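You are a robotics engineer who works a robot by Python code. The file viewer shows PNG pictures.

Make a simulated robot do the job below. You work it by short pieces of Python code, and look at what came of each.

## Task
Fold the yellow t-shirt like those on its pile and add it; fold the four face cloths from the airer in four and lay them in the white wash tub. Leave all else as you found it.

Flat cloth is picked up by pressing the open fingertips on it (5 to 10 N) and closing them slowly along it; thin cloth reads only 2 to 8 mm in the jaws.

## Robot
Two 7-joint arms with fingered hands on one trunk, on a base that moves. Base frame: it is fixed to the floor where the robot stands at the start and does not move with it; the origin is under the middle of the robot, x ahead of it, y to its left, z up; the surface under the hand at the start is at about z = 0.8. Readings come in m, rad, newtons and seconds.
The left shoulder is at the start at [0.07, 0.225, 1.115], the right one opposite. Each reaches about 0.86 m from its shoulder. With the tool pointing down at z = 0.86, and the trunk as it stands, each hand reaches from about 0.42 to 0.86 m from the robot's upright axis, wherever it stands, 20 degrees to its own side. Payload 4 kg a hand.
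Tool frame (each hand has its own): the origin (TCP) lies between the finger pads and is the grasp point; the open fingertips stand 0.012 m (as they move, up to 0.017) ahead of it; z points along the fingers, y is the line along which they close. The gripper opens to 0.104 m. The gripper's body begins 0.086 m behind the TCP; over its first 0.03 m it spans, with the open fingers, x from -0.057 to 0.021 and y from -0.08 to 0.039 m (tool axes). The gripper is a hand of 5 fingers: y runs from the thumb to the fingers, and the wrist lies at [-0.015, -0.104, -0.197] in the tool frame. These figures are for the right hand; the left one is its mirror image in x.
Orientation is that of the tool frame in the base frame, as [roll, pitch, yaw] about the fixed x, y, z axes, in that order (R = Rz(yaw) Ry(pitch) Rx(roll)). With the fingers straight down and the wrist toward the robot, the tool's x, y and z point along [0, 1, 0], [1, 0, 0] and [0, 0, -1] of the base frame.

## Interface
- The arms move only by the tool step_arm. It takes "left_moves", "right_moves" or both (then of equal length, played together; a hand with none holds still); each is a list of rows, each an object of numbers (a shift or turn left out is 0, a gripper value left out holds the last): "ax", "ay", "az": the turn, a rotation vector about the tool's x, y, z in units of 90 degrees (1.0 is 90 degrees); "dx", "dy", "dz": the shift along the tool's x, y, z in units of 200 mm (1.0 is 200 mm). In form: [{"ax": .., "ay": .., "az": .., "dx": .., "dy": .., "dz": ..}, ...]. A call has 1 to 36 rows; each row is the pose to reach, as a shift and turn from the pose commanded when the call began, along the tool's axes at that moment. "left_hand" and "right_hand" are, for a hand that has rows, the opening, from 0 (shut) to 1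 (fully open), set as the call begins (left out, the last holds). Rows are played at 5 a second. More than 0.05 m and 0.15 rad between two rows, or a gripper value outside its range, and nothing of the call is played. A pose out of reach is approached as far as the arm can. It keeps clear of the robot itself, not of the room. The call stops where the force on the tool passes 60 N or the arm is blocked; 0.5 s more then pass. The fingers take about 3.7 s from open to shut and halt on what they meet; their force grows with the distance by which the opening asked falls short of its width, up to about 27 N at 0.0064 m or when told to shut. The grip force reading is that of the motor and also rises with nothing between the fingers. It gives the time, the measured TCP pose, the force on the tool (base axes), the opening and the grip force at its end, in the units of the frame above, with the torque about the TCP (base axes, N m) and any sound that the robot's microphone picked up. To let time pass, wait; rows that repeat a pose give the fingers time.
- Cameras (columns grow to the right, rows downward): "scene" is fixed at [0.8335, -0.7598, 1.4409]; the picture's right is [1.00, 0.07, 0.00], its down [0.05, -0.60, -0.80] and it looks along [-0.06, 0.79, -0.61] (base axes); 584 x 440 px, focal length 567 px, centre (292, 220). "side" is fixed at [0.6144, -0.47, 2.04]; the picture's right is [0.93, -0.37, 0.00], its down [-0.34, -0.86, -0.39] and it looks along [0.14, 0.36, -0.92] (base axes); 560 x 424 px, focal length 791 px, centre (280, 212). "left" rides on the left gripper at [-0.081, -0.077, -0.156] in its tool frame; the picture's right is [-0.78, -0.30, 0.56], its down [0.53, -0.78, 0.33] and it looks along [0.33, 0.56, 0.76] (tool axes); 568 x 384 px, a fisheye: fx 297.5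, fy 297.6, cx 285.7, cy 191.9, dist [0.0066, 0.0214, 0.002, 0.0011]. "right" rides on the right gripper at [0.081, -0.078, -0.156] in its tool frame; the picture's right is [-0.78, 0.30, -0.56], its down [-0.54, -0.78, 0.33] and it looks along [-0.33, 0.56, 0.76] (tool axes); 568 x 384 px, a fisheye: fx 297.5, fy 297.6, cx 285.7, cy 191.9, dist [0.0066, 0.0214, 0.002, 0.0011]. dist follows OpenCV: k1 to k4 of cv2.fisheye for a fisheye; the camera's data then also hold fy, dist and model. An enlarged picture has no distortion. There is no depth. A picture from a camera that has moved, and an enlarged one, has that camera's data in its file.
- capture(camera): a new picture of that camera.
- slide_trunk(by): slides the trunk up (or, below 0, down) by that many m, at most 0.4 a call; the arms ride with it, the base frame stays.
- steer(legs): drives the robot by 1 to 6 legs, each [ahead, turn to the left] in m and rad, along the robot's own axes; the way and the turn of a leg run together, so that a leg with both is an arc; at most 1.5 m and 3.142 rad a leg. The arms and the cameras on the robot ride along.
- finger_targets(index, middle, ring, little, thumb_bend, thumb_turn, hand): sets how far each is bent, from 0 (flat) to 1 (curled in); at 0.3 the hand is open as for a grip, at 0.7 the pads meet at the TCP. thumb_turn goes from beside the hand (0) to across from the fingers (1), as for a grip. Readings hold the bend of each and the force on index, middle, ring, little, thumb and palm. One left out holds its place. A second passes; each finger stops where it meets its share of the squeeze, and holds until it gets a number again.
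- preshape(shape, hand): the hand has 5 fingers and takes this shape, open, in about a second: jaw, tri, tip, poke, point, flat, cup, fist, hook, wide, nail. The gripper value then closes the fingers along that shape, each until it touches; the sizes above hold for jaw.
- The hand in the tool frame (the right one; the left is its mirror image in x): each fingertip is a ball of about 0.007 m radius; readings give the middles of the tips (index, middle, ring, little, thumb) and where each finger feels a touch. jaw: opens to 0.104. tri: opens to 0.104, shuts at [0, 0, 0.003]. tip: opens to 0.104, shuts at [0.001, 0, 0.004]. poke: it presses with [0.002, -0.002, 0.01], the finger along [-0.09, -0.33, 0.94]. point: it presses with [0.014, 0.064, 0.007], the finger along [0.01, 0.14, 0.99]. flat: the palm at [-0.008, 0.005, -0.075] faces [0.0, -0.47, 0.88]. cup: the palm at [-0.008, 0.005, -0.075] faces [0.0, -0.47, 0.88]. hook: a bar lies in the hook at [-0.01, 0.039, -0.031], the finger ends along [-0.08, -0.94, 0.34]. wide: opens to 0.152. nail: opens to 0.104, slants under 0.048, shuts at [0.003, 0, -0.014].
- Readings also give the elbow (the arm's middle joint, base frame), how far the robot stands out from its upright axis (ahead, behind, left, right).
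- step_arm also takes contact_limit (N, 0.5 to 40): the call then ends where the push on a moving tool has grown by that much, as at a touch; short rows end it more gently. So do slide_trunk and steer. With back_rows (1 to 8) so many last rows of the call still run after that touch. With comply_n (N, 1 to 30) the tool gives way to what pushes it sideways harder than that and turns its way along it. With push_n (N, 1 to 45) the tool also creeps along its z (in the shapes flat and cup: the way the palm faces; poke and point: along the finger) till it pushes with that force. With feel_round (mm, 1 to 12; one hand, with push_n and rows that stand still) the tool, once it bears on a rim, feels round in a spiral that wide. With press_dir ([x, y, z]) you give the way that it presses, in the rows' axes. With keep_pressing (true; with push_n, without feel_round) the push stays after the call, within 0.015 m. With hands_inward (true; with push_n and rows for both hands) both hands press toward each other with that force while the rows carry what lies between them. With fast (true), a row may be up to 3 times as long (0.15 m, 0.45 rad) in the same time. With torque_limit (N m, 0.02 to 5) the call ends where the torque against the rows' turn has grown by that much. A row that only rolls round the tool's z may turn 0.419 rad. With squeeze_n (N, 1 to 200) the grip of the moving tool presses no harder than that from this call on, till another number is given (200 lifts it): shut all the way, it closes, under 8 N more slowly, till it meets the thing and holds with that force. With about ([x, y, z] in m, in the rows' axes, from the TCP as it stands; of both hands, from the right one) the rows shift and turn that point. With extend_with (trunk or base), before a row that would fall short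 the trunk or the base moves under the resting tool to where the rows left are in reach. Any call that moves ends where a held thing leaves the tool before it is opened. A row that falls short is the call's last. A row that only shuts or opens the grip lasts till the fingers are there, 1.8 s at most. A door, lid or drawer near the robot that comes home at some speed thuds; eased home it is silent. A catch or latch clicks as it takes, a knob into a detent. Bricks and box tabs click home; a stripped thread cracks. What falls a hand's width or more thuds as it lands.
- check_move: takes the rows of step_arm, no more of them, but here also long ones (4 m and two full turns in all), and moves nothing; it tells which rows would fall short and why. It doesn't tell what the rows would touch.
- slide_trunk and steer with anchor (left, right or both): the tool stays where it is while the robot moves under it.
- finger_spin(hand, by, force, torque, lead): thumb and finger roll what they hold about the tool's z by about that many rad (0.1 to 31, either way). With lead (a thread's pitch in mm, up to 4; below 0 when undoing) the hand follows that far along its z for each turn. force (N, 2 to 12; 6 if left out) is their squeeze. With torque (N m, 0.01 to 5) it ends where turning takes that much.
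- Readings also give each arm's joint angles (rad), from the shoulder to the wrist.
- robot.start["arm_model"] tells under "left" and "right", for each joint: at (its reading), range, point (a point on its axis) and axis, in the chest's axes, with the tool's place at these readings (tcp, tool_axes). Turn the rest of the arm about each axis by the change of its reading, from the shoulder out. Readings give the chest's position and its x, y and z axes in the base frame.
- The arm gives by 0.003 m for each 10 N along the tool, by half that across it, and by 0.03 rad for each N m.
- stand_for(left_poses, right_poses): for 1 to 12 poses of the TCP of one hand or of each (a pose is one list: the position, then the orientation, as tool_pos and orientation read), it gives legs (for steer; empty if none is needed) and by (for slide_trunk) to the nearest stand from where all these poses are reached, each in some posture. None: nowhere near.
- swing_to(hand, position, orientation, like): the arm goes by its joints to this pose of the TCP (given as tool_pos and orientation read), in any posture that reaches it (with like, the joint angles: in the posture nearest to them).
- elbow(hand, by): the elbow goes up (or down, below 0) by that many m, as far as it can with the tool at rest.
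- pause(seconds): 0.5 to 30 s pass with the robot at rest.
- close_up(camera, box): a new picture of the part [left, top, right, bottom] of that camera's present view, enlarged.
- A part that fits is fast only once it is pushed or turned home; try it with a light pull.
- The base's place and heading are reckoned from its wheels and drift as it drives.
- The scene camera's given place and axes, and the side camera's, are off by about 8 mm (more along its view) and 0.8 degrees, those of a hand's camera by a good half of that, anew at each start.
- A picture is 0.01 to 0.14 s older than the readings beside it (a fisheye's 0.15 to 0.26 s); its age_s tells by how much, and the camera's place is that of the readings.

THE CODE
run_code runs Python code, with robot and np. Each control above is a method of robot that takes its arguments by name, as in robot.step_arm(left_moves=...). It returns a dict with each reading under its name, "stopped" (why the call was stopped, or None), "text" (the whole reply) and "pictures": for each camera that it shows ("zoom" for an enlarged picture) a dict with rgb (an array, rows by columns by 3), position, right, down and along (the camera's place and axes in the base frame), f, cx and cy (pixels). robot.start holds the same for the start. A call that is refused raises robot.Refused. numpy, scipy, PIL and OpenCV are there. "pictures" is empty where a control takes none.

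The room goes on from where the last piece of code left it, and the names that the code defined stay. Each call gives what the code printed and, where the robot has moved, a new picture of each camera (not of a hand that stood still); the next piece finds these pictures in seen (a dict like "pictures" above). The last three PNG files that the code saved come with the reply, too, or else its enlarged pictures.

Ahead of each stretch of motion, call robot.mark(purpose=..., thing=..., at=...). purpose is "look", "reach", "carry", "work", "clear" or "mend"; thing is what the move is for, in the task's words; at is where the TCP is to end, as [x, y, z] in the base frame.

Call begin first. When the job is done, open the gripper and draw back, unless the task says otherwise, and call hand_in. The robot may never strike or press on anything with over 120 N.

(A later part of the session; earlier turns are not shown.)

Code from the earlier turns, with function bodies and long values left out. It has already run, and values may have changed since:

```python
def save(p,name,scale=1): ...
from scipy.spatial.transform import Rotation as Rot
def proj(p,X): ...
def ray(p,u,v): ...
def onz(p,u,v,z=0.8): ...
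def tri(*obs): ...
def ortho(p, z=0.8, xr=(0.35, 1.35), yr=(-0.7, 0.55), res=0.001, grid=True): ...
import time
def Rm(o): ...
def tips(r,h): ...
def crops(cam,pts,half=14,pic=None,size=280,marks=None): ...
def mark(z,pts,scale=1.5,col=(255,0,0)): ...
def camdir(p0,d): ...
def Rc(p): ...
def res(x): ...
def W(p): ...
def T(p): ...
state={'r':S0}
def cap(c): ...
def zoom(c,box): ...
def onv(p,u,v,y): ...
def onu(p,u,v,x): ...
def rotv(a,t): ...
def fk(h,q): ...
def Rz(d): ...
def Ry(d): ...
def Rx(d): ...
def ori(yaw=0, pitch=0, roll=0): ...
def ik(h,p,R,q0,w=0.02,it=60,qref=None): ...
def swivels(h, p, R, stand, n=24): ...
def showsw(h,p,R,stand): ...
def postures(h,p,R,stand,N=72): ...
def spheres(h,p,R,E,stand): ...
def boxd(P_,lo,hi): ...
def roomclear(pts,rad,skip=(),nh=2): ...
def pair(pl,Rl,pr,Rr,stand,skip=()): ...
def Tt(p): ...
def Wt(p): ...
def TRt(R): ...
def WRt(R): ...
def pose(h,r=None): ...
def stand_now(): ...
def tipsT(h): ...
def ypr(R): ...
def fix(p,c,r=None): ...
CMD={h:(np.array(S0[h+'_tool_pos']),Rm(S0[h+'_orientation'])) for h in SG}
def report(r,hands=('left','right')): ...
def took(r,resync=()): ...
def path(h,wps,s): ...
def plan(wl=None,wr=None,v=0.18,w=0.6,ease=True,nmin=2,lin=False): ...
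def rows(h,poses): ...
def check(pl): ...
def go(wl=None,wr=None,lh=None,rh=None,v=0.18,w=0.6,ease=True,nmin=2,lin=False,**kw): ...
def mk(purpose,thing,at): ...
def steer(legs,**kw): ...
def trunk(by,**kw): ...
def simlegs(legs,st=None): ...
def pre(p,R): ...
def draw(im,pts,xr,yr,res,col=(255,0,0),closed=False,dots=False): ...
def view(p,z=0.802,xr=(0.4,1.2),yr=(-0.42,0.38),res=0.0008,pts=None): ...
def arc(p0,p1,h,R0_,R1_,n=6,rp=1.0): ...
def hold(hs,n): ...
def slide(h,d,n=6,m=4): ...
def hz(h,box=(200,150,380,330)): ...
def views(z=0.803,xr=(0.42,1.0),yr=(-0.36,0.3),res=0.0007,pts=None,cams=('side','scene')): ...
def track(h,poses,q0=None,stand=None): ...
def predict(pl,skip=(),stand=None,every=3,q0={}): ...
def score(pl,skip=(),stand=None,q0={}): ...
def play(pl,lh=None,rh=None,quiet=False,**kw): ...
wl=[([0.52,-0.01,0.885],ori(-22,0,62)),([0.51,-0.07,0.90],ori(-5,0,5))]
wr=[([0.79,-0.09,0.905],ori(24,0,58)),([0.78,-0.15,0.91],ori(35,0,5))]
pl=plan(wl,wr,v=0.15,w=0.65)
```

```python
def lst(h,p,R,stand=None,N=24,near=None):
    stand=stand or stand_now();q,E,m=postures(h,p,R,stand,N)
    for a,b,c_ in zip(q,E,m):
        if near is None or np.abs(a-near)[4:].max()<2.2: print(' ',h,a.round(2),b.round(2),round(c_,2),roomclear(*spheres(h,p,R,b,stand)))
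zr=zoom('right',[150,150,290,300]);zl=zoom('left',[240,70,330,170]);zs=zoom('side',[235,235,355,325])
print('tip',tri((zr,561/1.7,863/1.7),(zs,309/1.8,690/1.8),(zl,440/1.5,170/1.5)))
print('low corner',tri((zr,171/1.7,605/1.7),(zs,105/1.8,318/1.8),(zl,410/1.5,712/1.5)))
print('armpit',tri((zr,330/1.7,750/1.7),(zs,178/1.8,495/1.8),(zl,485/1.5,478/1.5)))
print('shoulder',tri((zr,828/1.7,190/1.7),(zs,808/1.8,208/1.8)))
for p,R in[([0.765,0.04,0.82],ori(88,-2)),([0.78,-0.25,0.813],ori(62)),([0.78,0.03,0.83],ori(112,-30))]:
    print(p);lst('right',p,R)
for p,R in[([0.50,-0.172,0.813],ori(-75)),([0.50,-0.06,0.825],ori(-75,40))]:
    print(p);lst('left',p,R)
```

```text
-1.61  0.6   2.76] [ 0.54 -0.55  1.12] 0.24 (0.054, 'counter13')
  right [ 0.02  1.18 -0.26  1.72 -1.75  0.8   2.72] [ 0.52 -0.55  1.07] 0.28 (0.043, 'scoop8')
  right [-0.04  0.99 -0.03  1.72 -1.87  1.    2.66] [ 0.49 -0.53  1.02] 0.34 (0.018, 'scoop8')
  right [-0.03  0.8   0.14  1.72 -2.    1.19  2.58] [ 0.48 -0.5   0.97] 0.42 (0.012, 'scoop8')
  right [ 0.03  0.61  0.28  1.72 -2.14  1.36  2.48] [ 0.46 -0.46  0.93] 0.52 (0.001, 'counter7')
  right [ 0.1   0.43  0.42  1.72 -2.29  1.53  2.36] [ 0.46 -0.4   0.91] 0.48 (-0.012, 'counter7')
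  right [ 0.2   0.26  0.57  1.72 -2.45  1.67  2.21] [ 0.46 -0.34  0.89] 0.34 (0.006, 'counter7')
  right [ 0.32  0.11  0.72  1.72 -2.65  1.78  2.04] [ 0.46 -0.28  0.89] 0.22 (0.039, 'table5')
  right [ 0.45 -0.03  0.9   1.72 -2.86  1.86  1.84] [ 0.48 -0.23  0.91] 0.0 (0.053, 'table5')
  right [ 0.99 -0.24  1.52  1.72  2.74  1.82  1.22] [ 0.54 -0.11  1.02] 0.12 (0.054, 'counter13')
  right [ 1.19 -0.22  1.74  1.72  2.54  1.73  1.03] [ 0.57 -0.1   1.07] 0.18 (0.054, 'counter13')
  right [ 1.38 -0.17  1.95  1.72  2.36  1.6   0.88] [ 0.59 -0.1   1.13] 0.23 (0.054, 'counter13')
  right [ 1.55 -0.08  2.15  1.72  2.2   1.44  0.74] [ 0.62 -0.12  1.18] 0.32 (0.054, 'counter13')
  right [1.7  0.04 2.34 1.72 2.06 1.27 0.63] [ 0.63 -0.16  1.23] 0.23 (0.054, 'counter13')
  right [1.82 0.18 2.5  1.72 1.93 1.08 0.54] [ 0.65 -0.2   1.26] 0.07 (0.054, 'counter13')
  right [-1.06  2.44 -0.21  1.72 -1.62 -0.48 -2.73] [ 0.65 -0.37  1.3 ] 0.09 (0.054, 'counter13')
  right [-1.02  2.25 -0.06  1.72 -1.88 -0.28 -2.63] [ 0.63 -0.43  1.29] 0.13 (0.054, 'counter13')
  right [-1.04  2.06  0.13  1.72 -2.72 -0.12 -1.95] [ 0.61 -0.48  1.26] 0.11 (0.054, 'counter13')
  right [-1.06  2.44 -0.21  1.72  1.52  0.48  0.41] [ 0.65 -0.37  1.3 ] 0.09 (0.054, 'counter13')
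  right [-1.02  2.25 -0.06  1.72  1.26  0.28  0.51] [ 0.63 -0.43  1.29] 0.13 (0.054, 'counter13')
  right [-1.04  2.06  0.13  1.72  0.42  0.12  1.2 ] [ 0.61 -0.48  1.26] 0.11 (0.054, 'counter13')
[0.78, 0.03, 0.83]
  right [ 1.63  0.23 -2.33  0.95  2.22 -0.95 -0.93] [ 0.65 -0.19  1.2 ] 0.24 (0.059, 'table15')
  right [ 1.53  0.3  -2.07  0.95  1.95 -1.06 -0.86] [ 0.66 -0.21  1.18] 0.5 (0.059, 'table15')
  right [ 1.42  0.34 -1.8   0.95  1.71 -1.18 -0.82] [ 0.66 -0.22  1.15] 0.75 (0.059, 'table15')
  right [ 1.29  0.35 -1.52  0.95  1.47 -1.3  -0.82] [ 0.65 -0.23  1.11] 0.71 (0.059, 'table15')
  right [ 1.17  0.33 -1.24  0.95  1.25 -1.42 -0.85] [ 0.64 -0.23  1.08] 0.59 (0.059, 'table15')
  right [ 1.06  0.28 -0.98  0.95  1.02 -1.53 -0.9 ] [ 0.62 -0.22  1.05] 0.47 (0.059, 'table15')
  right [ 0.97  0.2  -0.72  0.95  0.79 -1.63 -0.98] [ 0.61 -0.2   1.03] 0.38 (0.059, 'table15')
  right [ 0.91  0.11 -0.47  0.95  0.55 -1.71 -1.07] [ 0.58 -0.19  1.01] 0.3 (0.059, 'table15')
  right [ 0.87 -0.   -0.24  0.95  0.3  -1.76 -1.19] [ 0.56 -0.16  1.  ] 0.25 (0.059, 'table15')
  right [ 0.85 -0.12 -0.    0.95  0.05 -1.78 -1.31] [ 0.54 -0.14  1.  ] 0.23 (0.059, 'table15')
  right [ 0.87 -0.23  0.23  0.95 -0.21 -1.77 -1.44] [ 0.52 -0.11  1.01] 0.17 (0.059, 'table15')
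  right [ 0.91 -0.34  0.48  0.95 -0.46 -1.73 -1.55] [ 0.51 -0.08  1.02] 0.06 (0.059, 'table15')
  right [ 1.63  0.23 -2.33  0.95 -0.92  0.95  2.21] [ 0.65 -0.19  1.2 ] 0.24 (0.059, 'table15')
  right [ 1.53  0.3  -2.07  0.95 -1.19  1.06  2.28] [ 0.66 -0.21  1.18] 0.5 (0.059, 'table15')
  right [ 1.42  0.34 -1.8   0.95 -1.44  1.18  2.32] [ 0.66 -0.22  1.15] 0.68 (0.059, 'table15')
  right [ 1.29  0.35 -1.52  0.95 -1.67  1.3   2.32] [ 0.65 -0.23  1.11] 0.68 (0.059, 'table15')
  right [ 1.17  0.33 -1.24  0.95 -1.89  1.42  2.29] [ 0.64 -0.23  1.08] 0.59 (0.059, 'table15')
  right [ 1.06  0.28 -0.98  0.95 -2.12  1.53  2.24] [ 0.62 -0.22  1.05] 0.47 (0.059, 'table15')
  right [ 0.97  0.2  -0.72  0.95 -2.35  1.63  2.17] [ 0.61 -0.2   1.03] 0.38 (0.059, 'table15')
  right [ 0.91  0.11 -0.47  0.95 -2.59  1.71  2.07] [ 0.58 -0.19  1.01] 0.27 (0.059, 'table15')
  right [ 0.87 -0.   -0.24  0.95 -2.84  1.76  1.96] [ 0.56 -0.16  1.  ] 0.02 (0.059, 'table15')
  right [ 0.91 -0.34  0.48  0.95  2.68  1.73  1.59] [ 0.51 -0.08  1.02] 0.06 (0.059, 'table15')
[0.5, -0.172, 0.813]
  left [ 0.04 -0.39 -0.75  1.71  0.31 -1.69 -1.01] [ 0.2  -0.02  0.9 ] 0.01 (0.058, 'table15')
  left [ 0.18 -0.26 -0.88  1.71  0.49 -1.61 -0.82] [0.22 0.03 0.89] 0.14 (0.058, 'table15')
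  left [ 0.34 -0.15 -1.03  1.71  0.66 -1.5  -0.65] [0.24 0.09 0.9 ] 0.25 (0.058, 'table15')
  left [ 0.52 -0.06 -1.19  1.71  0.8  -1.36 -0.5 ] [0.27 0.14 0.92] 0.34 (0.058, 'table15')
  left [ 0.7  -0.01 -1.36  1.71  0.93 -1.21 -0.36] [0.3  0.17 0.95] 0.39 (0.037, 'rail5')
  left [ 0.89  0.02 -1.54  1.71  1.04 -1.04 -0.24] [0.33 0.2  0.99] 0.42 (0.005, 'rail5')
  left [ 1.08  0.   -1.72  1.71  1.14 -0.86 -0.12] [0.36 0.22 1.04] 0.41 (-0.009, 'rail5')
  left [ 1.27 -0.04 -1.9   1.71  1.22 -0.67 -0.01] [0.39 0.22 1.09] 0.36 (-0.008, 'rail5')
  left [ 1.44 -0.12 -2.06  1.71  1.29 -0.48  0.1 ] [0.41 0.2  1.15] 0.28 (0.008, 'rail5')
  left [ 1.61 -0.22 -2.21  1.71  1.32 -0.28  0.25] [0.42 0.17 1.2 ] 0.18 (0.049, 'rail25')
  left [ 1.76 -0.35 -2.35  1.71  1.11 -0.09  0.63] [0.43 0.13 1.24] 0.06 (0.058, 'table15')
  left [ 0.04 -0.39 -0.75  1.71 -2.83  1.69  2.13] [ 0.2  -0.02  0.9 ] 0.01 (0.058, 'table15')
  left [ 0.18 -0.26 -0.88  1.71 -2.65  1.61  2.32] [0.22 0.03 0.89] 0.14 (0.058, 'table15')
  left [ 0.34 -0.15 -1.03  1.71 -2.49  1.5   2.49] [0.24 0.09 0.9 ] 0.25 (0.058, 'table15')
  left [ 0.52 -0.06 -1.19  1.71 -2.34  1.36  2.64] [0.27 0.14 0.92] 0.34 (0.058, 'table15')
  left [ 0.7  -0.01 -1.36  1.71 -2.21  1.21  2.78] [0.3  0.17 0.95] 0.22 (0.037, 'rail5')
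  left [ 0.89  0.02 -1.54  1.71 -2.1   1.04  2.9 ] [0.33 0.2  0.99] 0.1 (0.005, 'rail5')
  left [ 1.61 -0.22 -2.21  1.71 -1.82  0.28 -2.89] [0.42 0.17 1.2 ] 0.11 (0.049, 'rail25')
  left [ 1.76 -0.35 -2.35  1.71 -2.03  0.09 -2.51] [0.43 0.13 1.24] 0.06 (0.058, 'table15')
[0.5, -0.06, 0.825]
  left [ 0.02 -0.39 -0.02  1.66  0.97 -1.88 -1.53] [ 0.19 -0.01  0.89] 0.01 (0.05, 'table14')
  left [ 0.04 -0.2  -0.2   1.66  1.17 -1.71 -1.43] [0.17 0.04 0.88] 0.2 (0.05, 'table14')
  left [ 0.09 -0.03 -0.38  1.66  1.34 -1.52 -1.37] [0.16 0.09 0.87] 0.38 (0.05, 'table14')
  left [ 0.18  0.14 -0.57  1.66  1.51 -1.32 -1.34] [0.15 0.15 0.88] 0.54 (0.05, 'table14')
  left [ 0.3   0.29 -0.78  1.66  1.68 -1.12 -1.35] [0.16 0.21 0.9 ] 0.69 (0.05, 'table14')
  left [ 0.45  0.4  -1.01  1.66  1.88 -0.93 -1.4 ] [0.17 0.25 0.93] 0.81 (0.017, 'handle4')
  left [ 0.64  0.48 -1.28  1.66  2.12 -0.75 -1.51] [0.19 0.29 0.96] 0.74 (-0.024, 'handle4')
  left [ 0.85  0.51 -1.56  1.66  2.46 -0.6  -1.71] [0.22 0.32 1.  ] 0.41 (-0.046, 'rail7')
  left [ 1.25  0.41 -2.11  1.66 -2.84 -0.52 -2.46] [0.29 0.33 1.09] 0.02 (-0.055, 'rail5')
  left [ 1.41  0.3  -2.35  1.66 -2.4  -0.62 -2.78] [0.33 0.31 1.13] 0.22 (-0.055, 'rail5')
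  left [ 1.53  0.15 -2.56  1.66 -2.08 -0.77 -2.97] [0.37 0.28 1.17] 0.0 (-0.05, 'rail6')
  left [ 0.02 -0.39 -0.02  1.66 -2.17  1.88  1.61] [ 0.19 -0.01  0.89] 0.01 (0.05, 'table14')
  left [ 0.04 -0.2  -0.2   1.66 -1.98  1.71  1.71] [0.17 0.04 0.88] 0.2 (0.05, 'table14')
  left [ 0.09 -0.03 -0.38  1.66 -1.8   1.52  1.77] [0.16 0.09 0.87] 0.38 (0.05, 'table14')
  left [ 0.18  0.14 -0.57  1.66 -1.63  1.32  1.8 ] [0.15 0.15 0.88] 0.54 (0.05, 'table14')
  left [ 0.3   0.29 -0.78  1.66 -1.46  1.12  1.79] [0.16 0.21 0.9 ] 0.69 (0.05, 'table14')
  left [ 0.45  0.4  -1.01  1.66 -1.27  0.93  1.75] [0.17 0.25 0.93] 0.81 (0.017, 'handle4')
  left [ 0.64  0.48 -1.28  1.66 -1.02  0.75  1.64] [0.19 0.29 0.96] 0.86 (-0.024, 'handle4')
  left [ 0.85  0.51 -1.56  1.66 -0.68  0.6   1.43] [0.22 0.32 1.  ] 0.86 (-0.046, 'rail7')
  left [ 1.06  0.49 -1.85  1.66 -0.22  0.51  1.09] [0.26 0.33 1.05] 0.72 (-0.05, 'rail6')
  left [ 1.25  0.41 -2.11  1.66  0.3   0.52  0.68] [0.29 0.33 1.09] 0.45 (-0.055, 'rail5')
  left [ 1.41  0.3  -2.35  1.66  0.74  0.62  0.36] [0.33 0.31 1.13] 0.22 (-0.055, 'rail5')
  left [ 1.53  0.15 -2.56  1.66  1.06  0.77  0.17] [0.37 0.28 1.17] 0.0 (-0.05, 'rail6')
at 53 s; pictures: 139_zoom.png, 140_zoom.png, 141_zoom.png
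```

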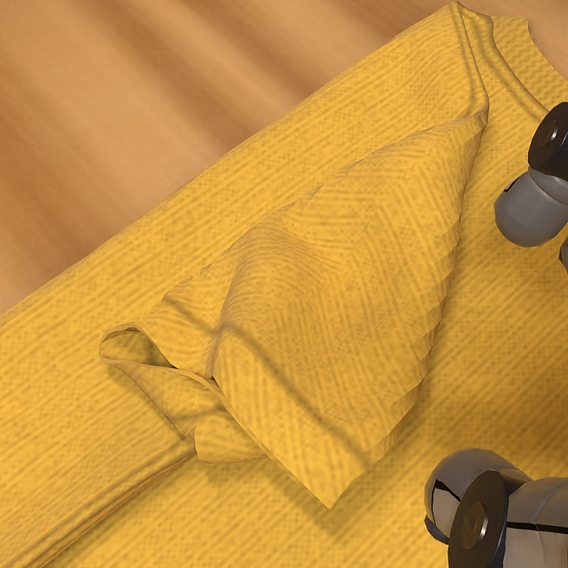

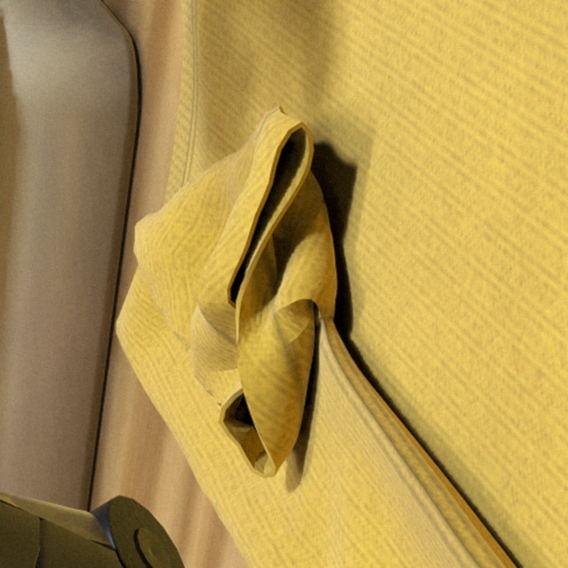

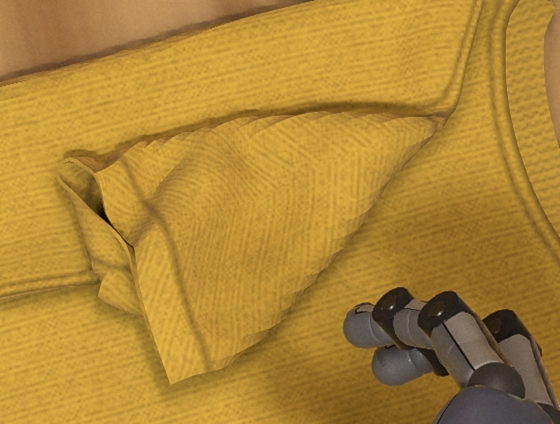

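```python
print('tip',tri((zr,561/1.7,863/1.7),(zs,309/1.8,690/1.8),(zl,440/1.5,170/1.5)))
print('low corner',tri((zr,171/1.7,605/1.7),(zs,105/1.8,318/1.8),(zl,410/1.5,712/1.5)))
print('armpit',tri((zr,330/1.7,750/1.7),(zs,178/1.8,495/1.8),(zl,485/1.5,478/1.5)))
print('shoulder',tri((zr,828/1.7,190/1.7),(zs,808/1.8,208/1.8)))
def nearest(h,p,R,like,stand=None):
    q,E,m=postures(h,p,R,stand or stand_now(),120);k=m>0.08;q=q[k];E=E[k];i=np.linalg.norm(q-like,axis=1).argmin();return q[i],E[i]
def simswing(h,q1,n=12,q0=None,stand=None,verbose=True):
    stand=stand or stand_now();Rb=Rz(stand[2]);c=np.array([stand[0],stand[1],stand[3]]);q0=np.array(state['r'][h+'_joint angles'] if q0 is None else q0);cl=[]
    for t in np.linspace(0,1,n+1):
        x,R,pts,ax=fk(h,q0+(q1-q0)*t);p=Rb@x+c;R=Rb@R;E=Rb@pts[3]+c;sp=spheres(h,p,R,E,stand);cl.append(roomclear(*sp,nh=0))
        if verbose: print(round(t,2),p.round(3),'cam',sp[0][16].round(2),'E',E.round(2),cl[-1])
    return min(cl)
pS=np.array([0.765,0.04,0.885]);RS=ori(88,-2)
q1,E1=nearest('right',pS,RS,[1.1,0.6,-1.3,1.4,1.2,-1.1,-0.35]);print(q1.round(2),E1.round(2));simswing('right',q1)
```

```text
tip (array([ 0.74636215, -0.06997122,  0.82691084]), [0.0005, 0.0004, 0.0002])
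low corner (array([0.72719378, 0.01425315, 0.82226686]), [0.0006, 0.0015, 0.002])
armpit (array([ 0.73253226, -0.02377144,  0.81533697]), [0.0003, 0.0007, 0.0009])
shoulder (array([8.64431558e-01, 3.08740623e-05, 8.19845812e-01]), [0.0002, 0.0002])
[ 1.1   0.68 -1.18  1.41  1.42 -1.02 -0.39] [ 0.65 -0.34  1.09]
0.0 [ 0.787 -0.112  0.906] cam [ 0.73 -0.19  1.08] E [ 0.61 -0.49  1.23] (0.091, 'table17')
0.08 [ 0.789 -0.062  0.952] cam [ 0.77 -0.17  1.11] E [ 0.62 -0.47  1.23] (0.118, 'table17')
0.17 [ 0.803 -0.021  1.004] cam [ 0.8  -0.16  1.13] E [ 0.63 -0.46  1.22] (0.135, 'tub17')
0.25 [0.828 0.007 1.056] cam [ 0.84 -0.17  1.14] E [ 0.64 -0.45  1.21] (0.154, 'tub17')
0.33 [0.864 0.018 1.099] cam [ 0.86 -0.17  1.13] E [ 0.64 -0.43  1.21] (0.164, 'tub15')
0.42 [0.905 0.014 1.123] cam [ 0.88 -0.17  1.1 ] E [ 0.65 -0.42  1.19] (0.17, 'tub15')
0.5 [0.945 0.    1.122] cam [ 0.88 -0.17  1.07] E [ 0.65 -0.41  1.18] (0.169, 'tub15')
0.58 [ 0.973 -0.017  1.093] cam [ 0.86 -0.16  1.03] E [ 0.66 -0.39  1.17] (0.158, 'tub15')
0.67 [ 0.981 -0.03   1.043] cam [ 0.83 -0.14  1.  ] E [ 0.66 -0.38  1.15] (0.139, 'tub15')
0.75 [ 0.963 -0.031  0.982] cam [ 0.79 -0.11  0.98] E [ 0.66 -0.37  1.14] (0.102, 'tub17')
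0.83 [ 0.916 -0.018  0.925] cam [ 0.74 -0.08  0.98] E [ 0.66 -0.36  1.12] (0.073, 'tub17')
0.92 [0.846 0.008 0.889] cam [ 0.71 -0.05  1.01] E [ 0.65 -0.35  1.1 ] (0.087, 'tub17')
1.0 [0.765 0.04  0.885] cam [ 0.68 -0.03  1.04] E [ 0.65 -0.34  1.09] (0.091, 'table17')
at 53 s; pictures: none, as the robot has not moved
```

```python
def swing(h,p,R,like):
    r=robot.swing_to(hand=h,position=[float(x) for x in Wt(p)],orientation=[float(x) for x in Rot.from_matrix(WRt(R)).as_euler('xyz')],like=[float(x) for x in like])
    took(r,('left','right'));report(r,(h,));return r
mk('mend','yellow t-shirt',[0.765,0.038,0.82])
r=swing('right',pS,RS,q1)
```

```text
t 58.8 stopped: None stand [ 0.163 -0.147 31.247  1.2  ]
  right [0.7654 0.0396 0.8853] ypr [88.1 -2.1 -0.2] F [-0.6  0.4 -2.3] w 0.041 gf 0.1 ff [0.0, 0.0, 0.0, 0.0, 0.0, 0.1] elbow [ 0.646 -0.34   1.079] q [ 1.08  0.67 -1.13  1.41  1.4  -1.04 -0.4 ]
at 59 s; pictures: scene, right, side
```

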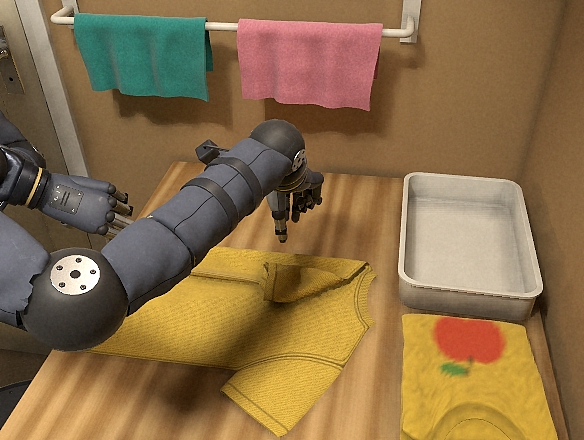

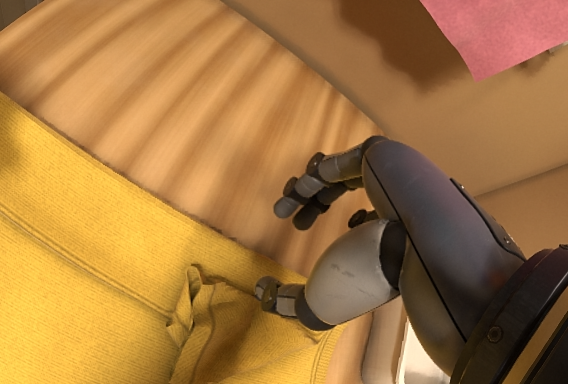

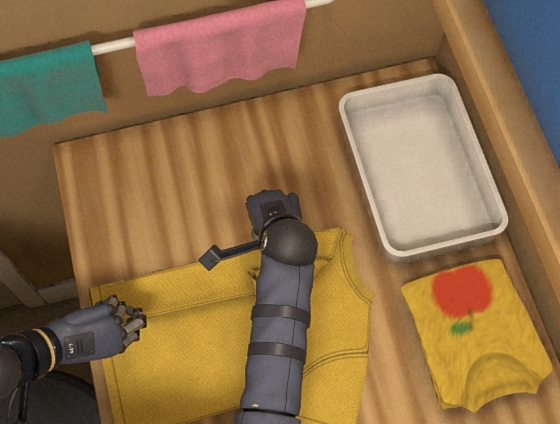

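```python
r=go(None,[([0.763,0.038,0.85],ori(88,-4)),([0.762,0.034,0.823],ori(88,-4))],rh=0.08,v=0.06,quiet=True)
r=play(hold(['right'],5),push_n=4)
print(tipsT('right').round(3))
r=play({'right':slide('right',[-0.0016,-0.046,0.003],16,2)},rh=0.97,push_n=4)
print(tipsT('right').round(3))
save(zoom('right',[100,170,400,384]),'a.png',1.6)
```

```text
t 62.2 stopped: None stand [ 0.163 -0.147 31.247  1.2  ]
  right [0.7617 0.0347 0.8154] ypr [88.1 -3.7 -0.1] F [-1.3  1.5  3.5] w 0.0073 gf 0.0 ff [0.0, 0.0, 0.0, 0.0, 0.0, 0.0] elbow [ 0.634 -0.332  1.052] q [ 0.98  0.62 -1.16  1.32  1.36 -0.96 -0.47]
  extra {'left_mean force': [2.53, 0.92, 0.55], 'right_mean force': [-0.05, 1.83, 0.64], "right joints allow a turn about the tool's z of": [2.967, -1.047]}
[[0.753 0.044 0.81 ]
 [0.77  0.046 0.811]
 [0.787 0.031 0.871]
 [0.797 0.029 0.877]
 [0.761 0.022 0.813]]
t 66.3 stopped: None stand [ 0.163 -0.147 31.249  1.2  ]
  right [ 0.7603 -0.011   0.8168] ypr [88.1 -3.2 -0.2] F [0.6 3.3 3.6] w 0.1 gf 0.2 ff [0.0, 0.1, 0.0, 0.0, 0.1, 0.1] elbow [ 0.628 -0.377  1.055] q [ 0.92  0.75 -1.13  1.44  1.39 -0.95 -0.49]
  extra {'left_mean force': [2.51, 0.92, 0.5], 'right_mean force': [1.17, 3.22, 3.13], "right joints allow a turn about the tool's z of": [2.269, -1.571]}
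[[ 0.753  0.045  0.811]
 [ 0.77   0.047  0.81 ]
 [ 0.785 -0.015  0.872]
 [ 0.796 -0.017  0.879]
 [ 0.758 -0.069  0.818]]
at 66 s; pictures: scene, right, side, a.png
```

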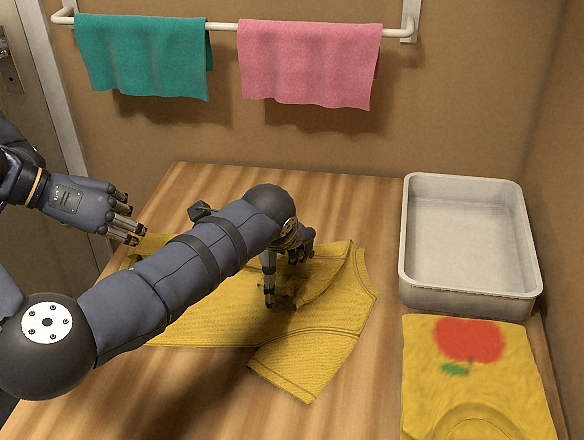

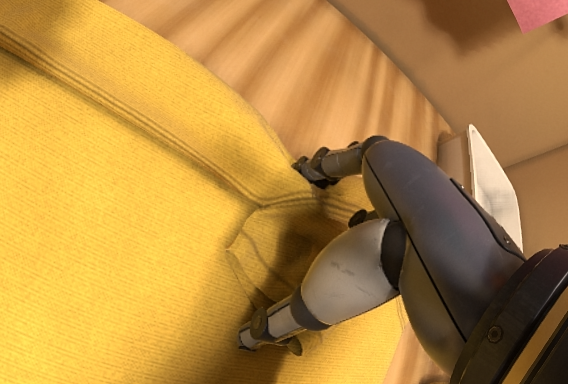

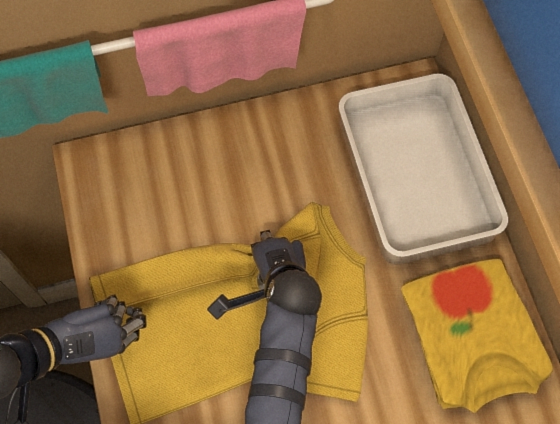

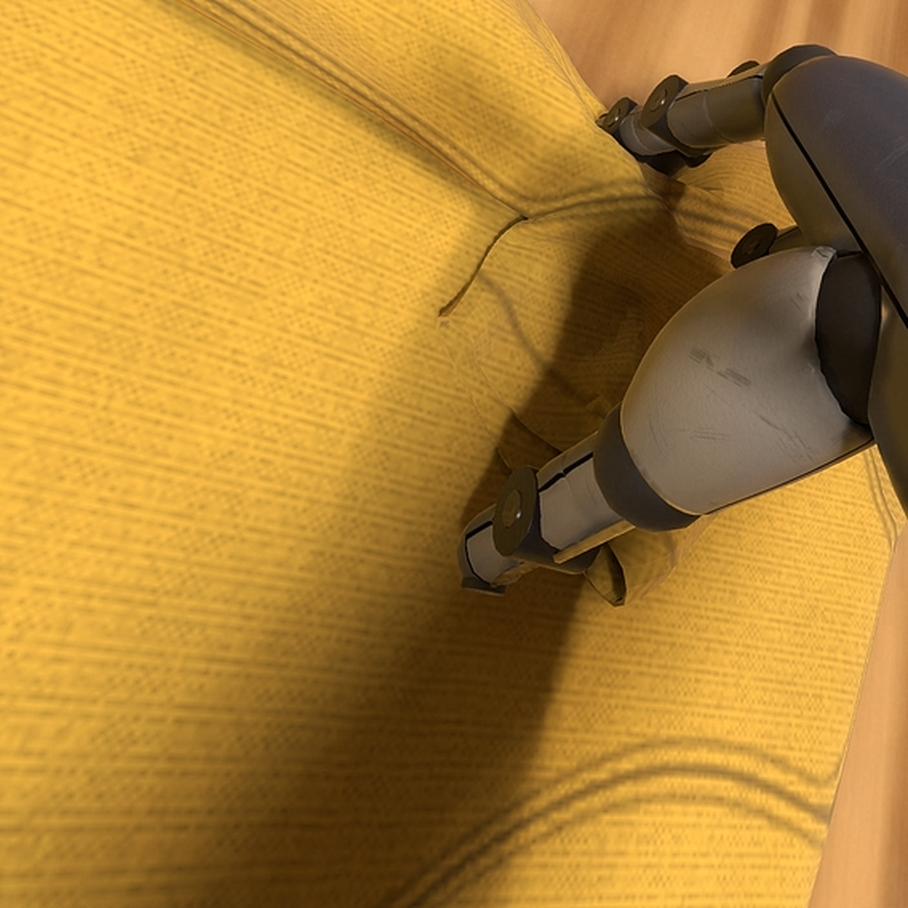

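```python
wr=[([0.76,-0.012,0.865],ori(88,-3)),([0.80,-0.20,0.90],ori(70,0))]
print(score(plan(None,wr)))
mk('reach','yellow t-shirt',wr[-1][0])
r=go(None,wr,rh=0.3,v=0.14)
save(view(cap('side'),0.806,(0.42,1.0),(-0.3,0.2),0.0006),'a.png');save(view(cap('right'),0.806,(0.42,1.0),(-0.3,0.2),0.0006),'b.png')
```

```text
{'right': ((0.066, 'table15'), 'err 0.000', 'dq 0.12', 'lim 0.80', array([ 0.57, -0.53,  1.14]), array([ 0.81,  1.31, -0.98,  1.71,  1.64, -0.85, -0.44]))}
t 69.1 stopped: None stand [ 0.163 -0.147 31.249  1.199]
  right [ 0.7995 -0.2018  0.8991] ypr [70.1  0.3  0.2] F [-0.4  1.2 -1.6] w 0.0295 gf 0.0 ff [0.1, 0.0, 0.1, 0.0, 0.1, 0.0] elbow [ 0.57  -0.532  1.14 ] q [ 0.8   1.32 -0.98  1.71  1.65 -0.84 -0.45]
  extra {"right joints allow a turn about the tool's z of": [3.142, -2.618]}
at 69 s; pictures: scene, right, side, a.png, b.png
```

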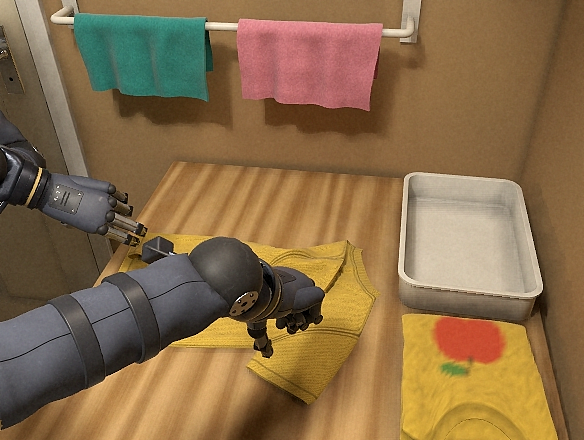

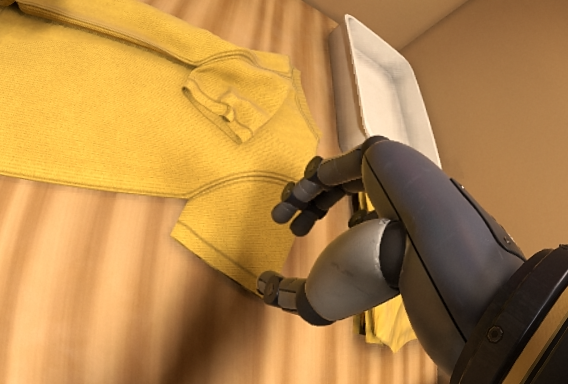

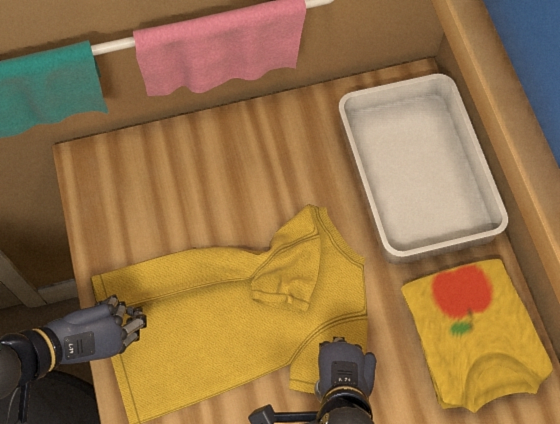

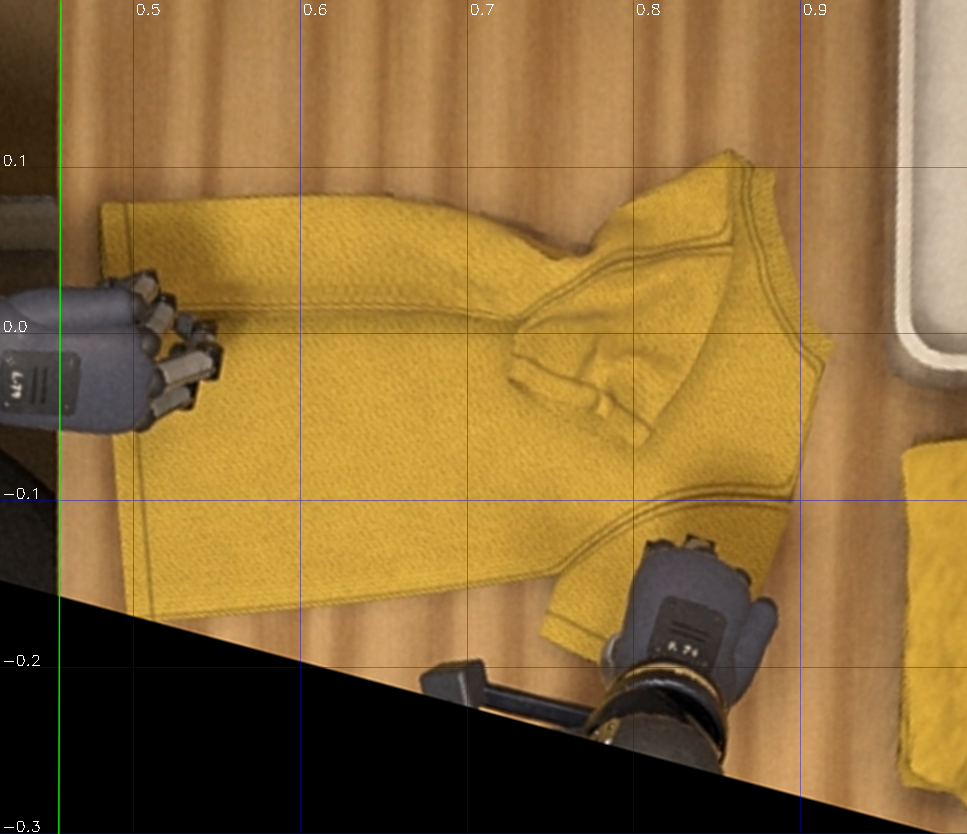

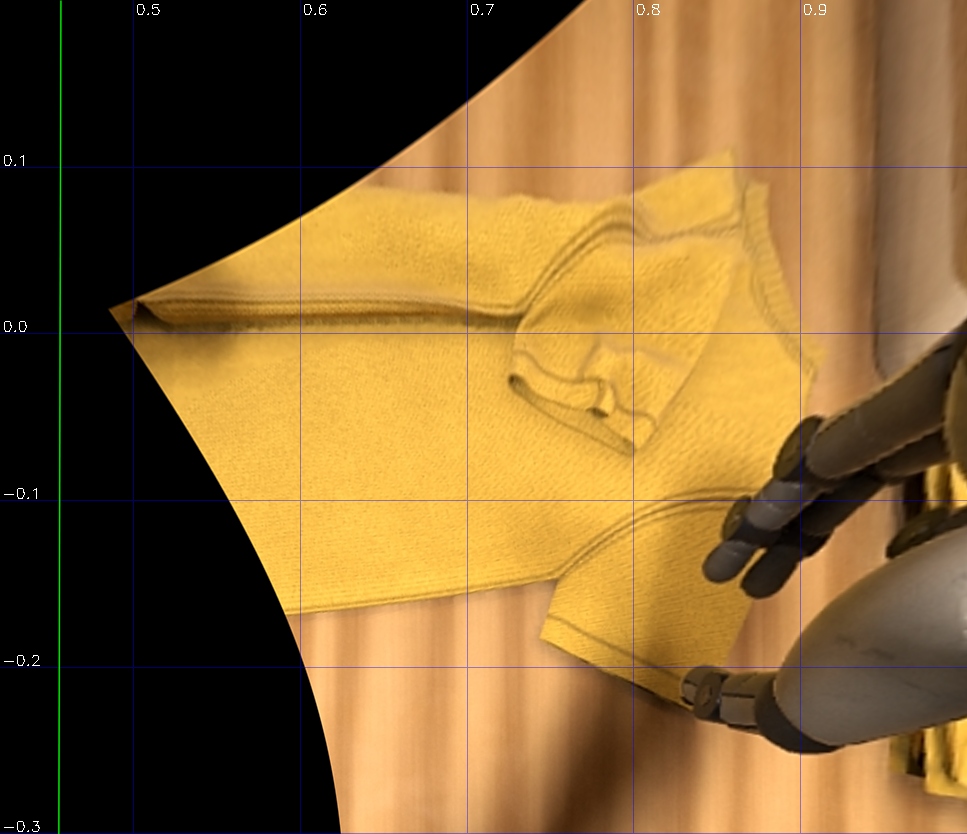

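```python
save(zoom('right',[150,10,320,170]),'a.png',1.7);save(zoom('left',[215,40,420,340]),'b.png',1.8);save(zoom('side',[195,190,375,325]),'c.png',1.8)
```

```text
at 69 s; pictures: a.png, b.png, c.png
```

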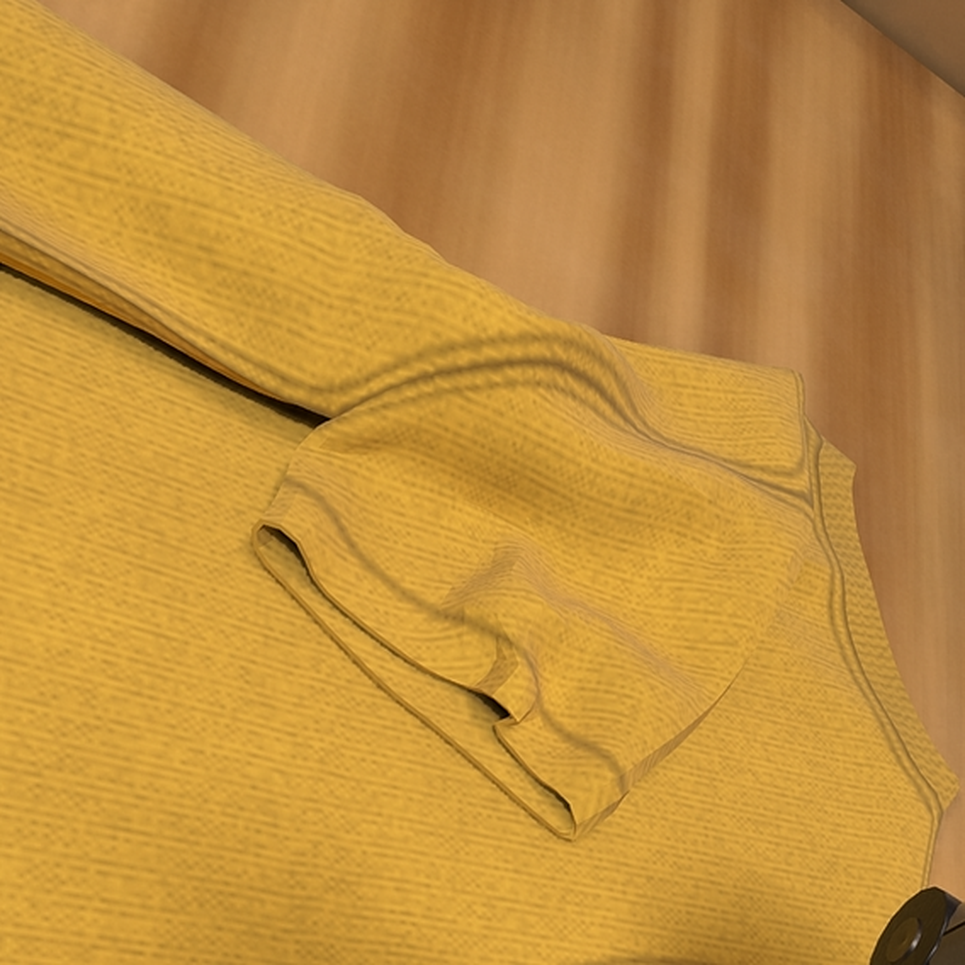

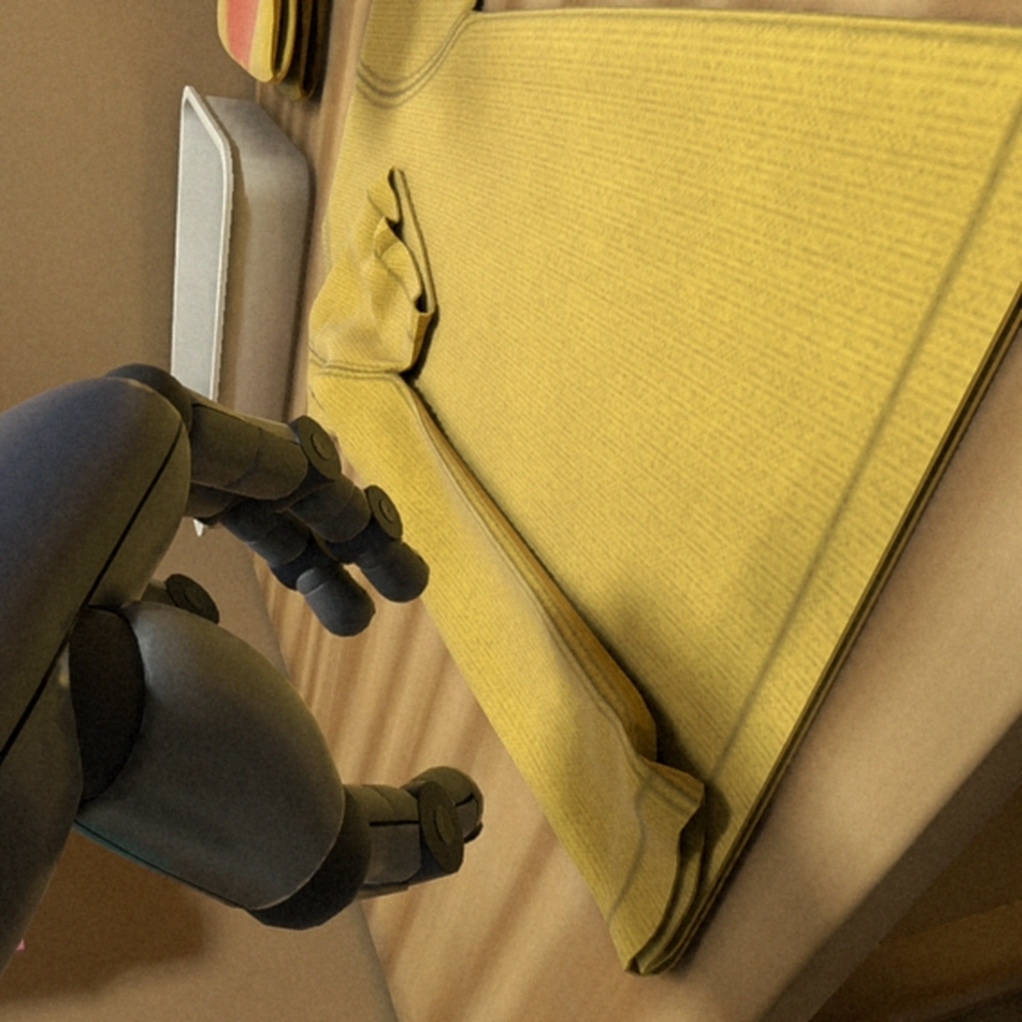

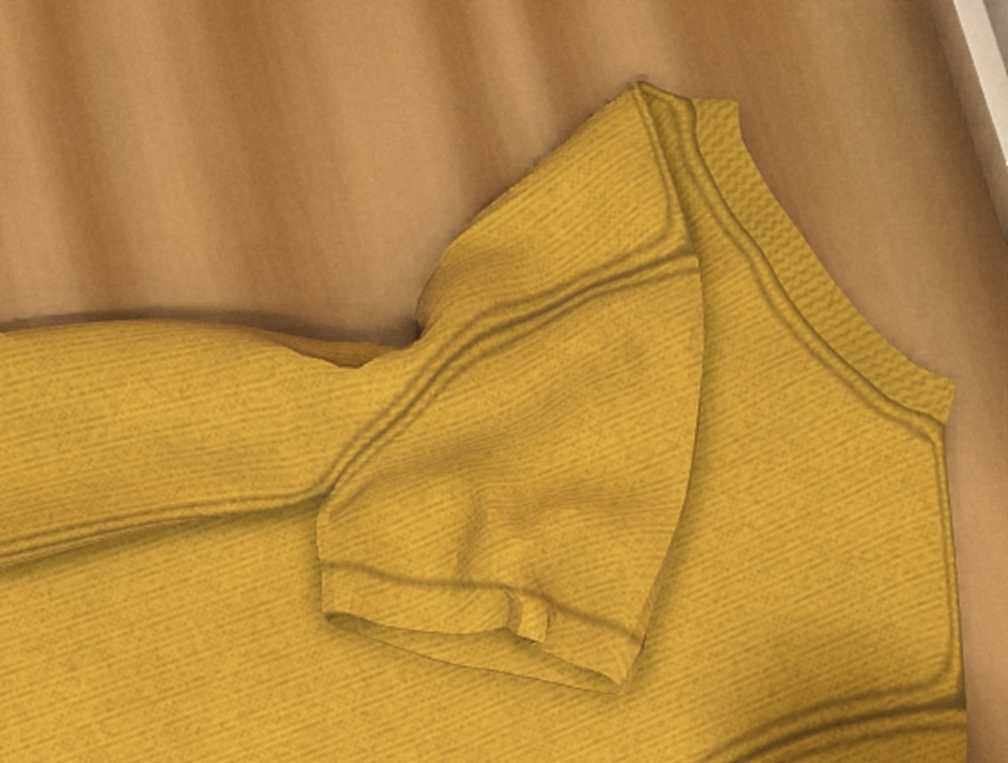

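```python
def safe(pl,skip=(),mincl=0.008):
    s=score(pl,skip);print(s)
    kw={h+'_moves':rows(h,ps if len(ps)<=36 else [ps[i] for i in np.linspace(0,len(ps)-1,36).round().astype(int)]) for h,ps in pl.items()}
    t=robot.check_move(**kw)['text'].split('\n')[0]
    ok=t.startswith('every row') and all(v[0][0]>mincl for v in s.values())
    if not ok: raise RuntimeError('not played: '+t)
    return pl
wl=[([0.518,0.03,0.87],ori(-3,1,10)),([0.518,0.05,0.824],ori(0,1))]
wr=[([0.83,0.02,0.875],ori(70,1)),([0.842,0.06,0.826],ori(70,1))]
mk('mend','yellow t-shirt',[0.885,0.062,0.816])
r=play(safe(plan(wl,wr,v=0.17)),lh=0.29,quiet=True)
r=play(hold(['left','right'],6),push_n=4)
save(view(cap('side'),0.806,(0.42,1.0),(-0.3,0.2),0.0006),'a.png')
```

```text
{'left': ((0.069, 'table15'), 'err 0.000', 'dq 0.10', 'lim 0.16', array([0.15, 0.15, 0.88]), array([ 0.18,  0.16, -0.76,  2.1 ,  0.07, -1.47,  0.29])), 'right': ((0.061, 'tub15'), 'err 0.000', 'dq 0.13', 'lim 0.81', array([ 0.64, -0.3 ,  1.05]), array([ 1.03,  0.52, -1.1 ,  1.06,  1.26, -0.85, -0.3 ]))}
t 73.3 stopped: None stand [ 0.163 -0.147 31.247  1.199]
  left [0.5178 0.0507 0.8161] ypr [0.1 1.1 0.3] F [-1.3  2.4  3.2] w 0.0297 gf 0.1 ff [0.0, 0.0, 0.0, 0.0, 0.0, 0.0] elbow [0.151 0.186 0.889] q [ 0.25  0.25 -0.86  2.08  0.1  -1.43  0.42]
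  right [0.8421 0.0603 0.8157] ypr [69.8  1.2  0.2] F [-0.6  2.4  2.6] w 0.0296 gf 0.0 ff [0.0, 0.0, 0.0, 0.1, 0.1, 0.1] elbow [ 0.633 -0.293  1.048] q [ 1.01  0.5  -1.08  1.04  1.26 -0.84 -0.32]
  extra {'left_mean force': [-1.0, 1.7, 0.97], 'right_mean force': [-0.24, 1.82, 0.24], "left joints allow a turn about the tool's z of": [4.014, -0.873], "right joints allow a turn about the tool's z of": [2.094, -0.524]}
at 73 s; pictures: scene, right, left, side, a.png
```

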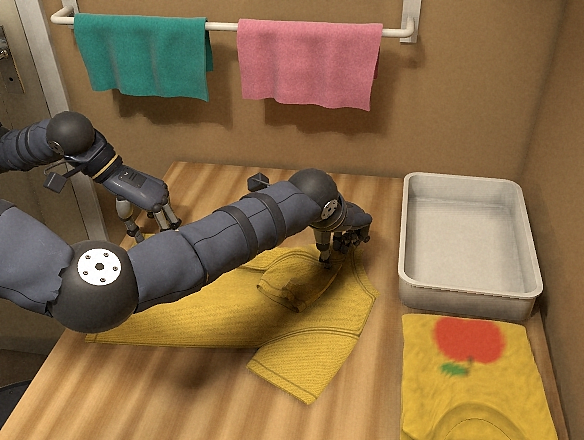

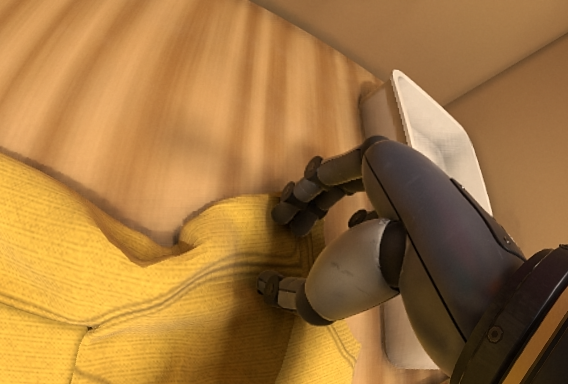

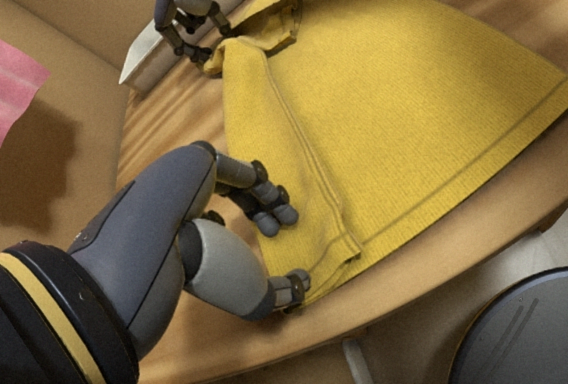

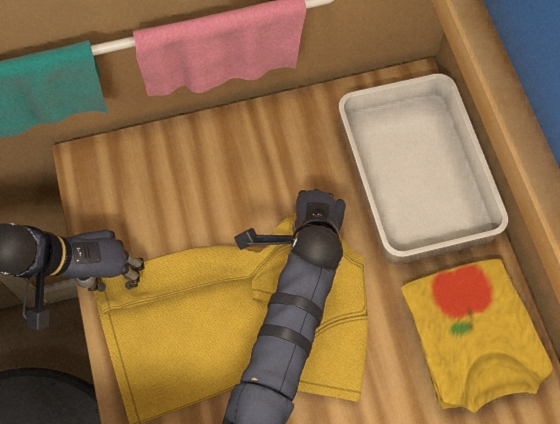

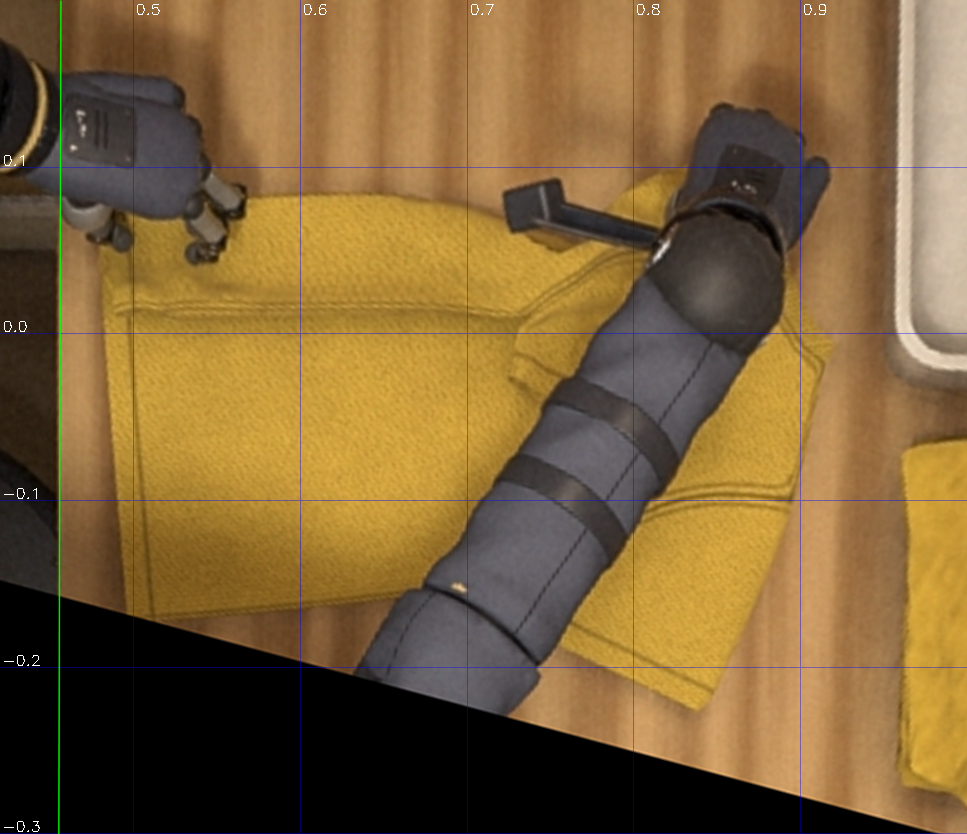

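```python
pl_,Rl_=Tt(CMD['left'][0]),TRt(CMD['left'][1]);pr_,Rr_=Tt(CMD['right'][0]),TRt(CMD['right'][1])
r=go([(pl_+[-0.008,0,0],Rl_)],[(pr_+[0.031,-0.008,0],Rz(-15)@Rr_)],v=0.03,push_n=4)
save(view(cap('side'),0.806,(0.42,1.0),(-0.3,0.2),0.0006),'a.png')
```

```text
t 75.2 stopped: None stand [ 0.162 -0.147 31.247  1.199]
  left [0.5099 0.0501 0.8156] ypr [0.1 1.2 0.3] F [0.3 1.4 3.6] w 0.0318 gf 0.0 ff [0.0, 0.0, 0.0, 0.0, 0.0, 0.0] elbow [0.144 0.187 0.888] q [ 0.23  0.26 -0.86  2.11  0.1  -1.43  0.42]
  right [0.8712 0.0541 0.8149] ypr [55.1  1.1  0.5] F [-3.5 -0.6  3.6] w 0.0334 gf 9.7 ff [0.1, 0.1, 0.1, 0.1, 0.0, 0.0] elbow [ 0.635 -0.287  1.05 ] q [ 1.02  0.49 -1.09  1.    1.07 -0.81  0.  ]
  extra {"left joints allow a turn about the tool's z of": [4.014, -1.047], "right joints allow a turn about the tool's z of": [1.745, -0.698]}
at 75 s; pictures: scene, right, left, side, a.png
```

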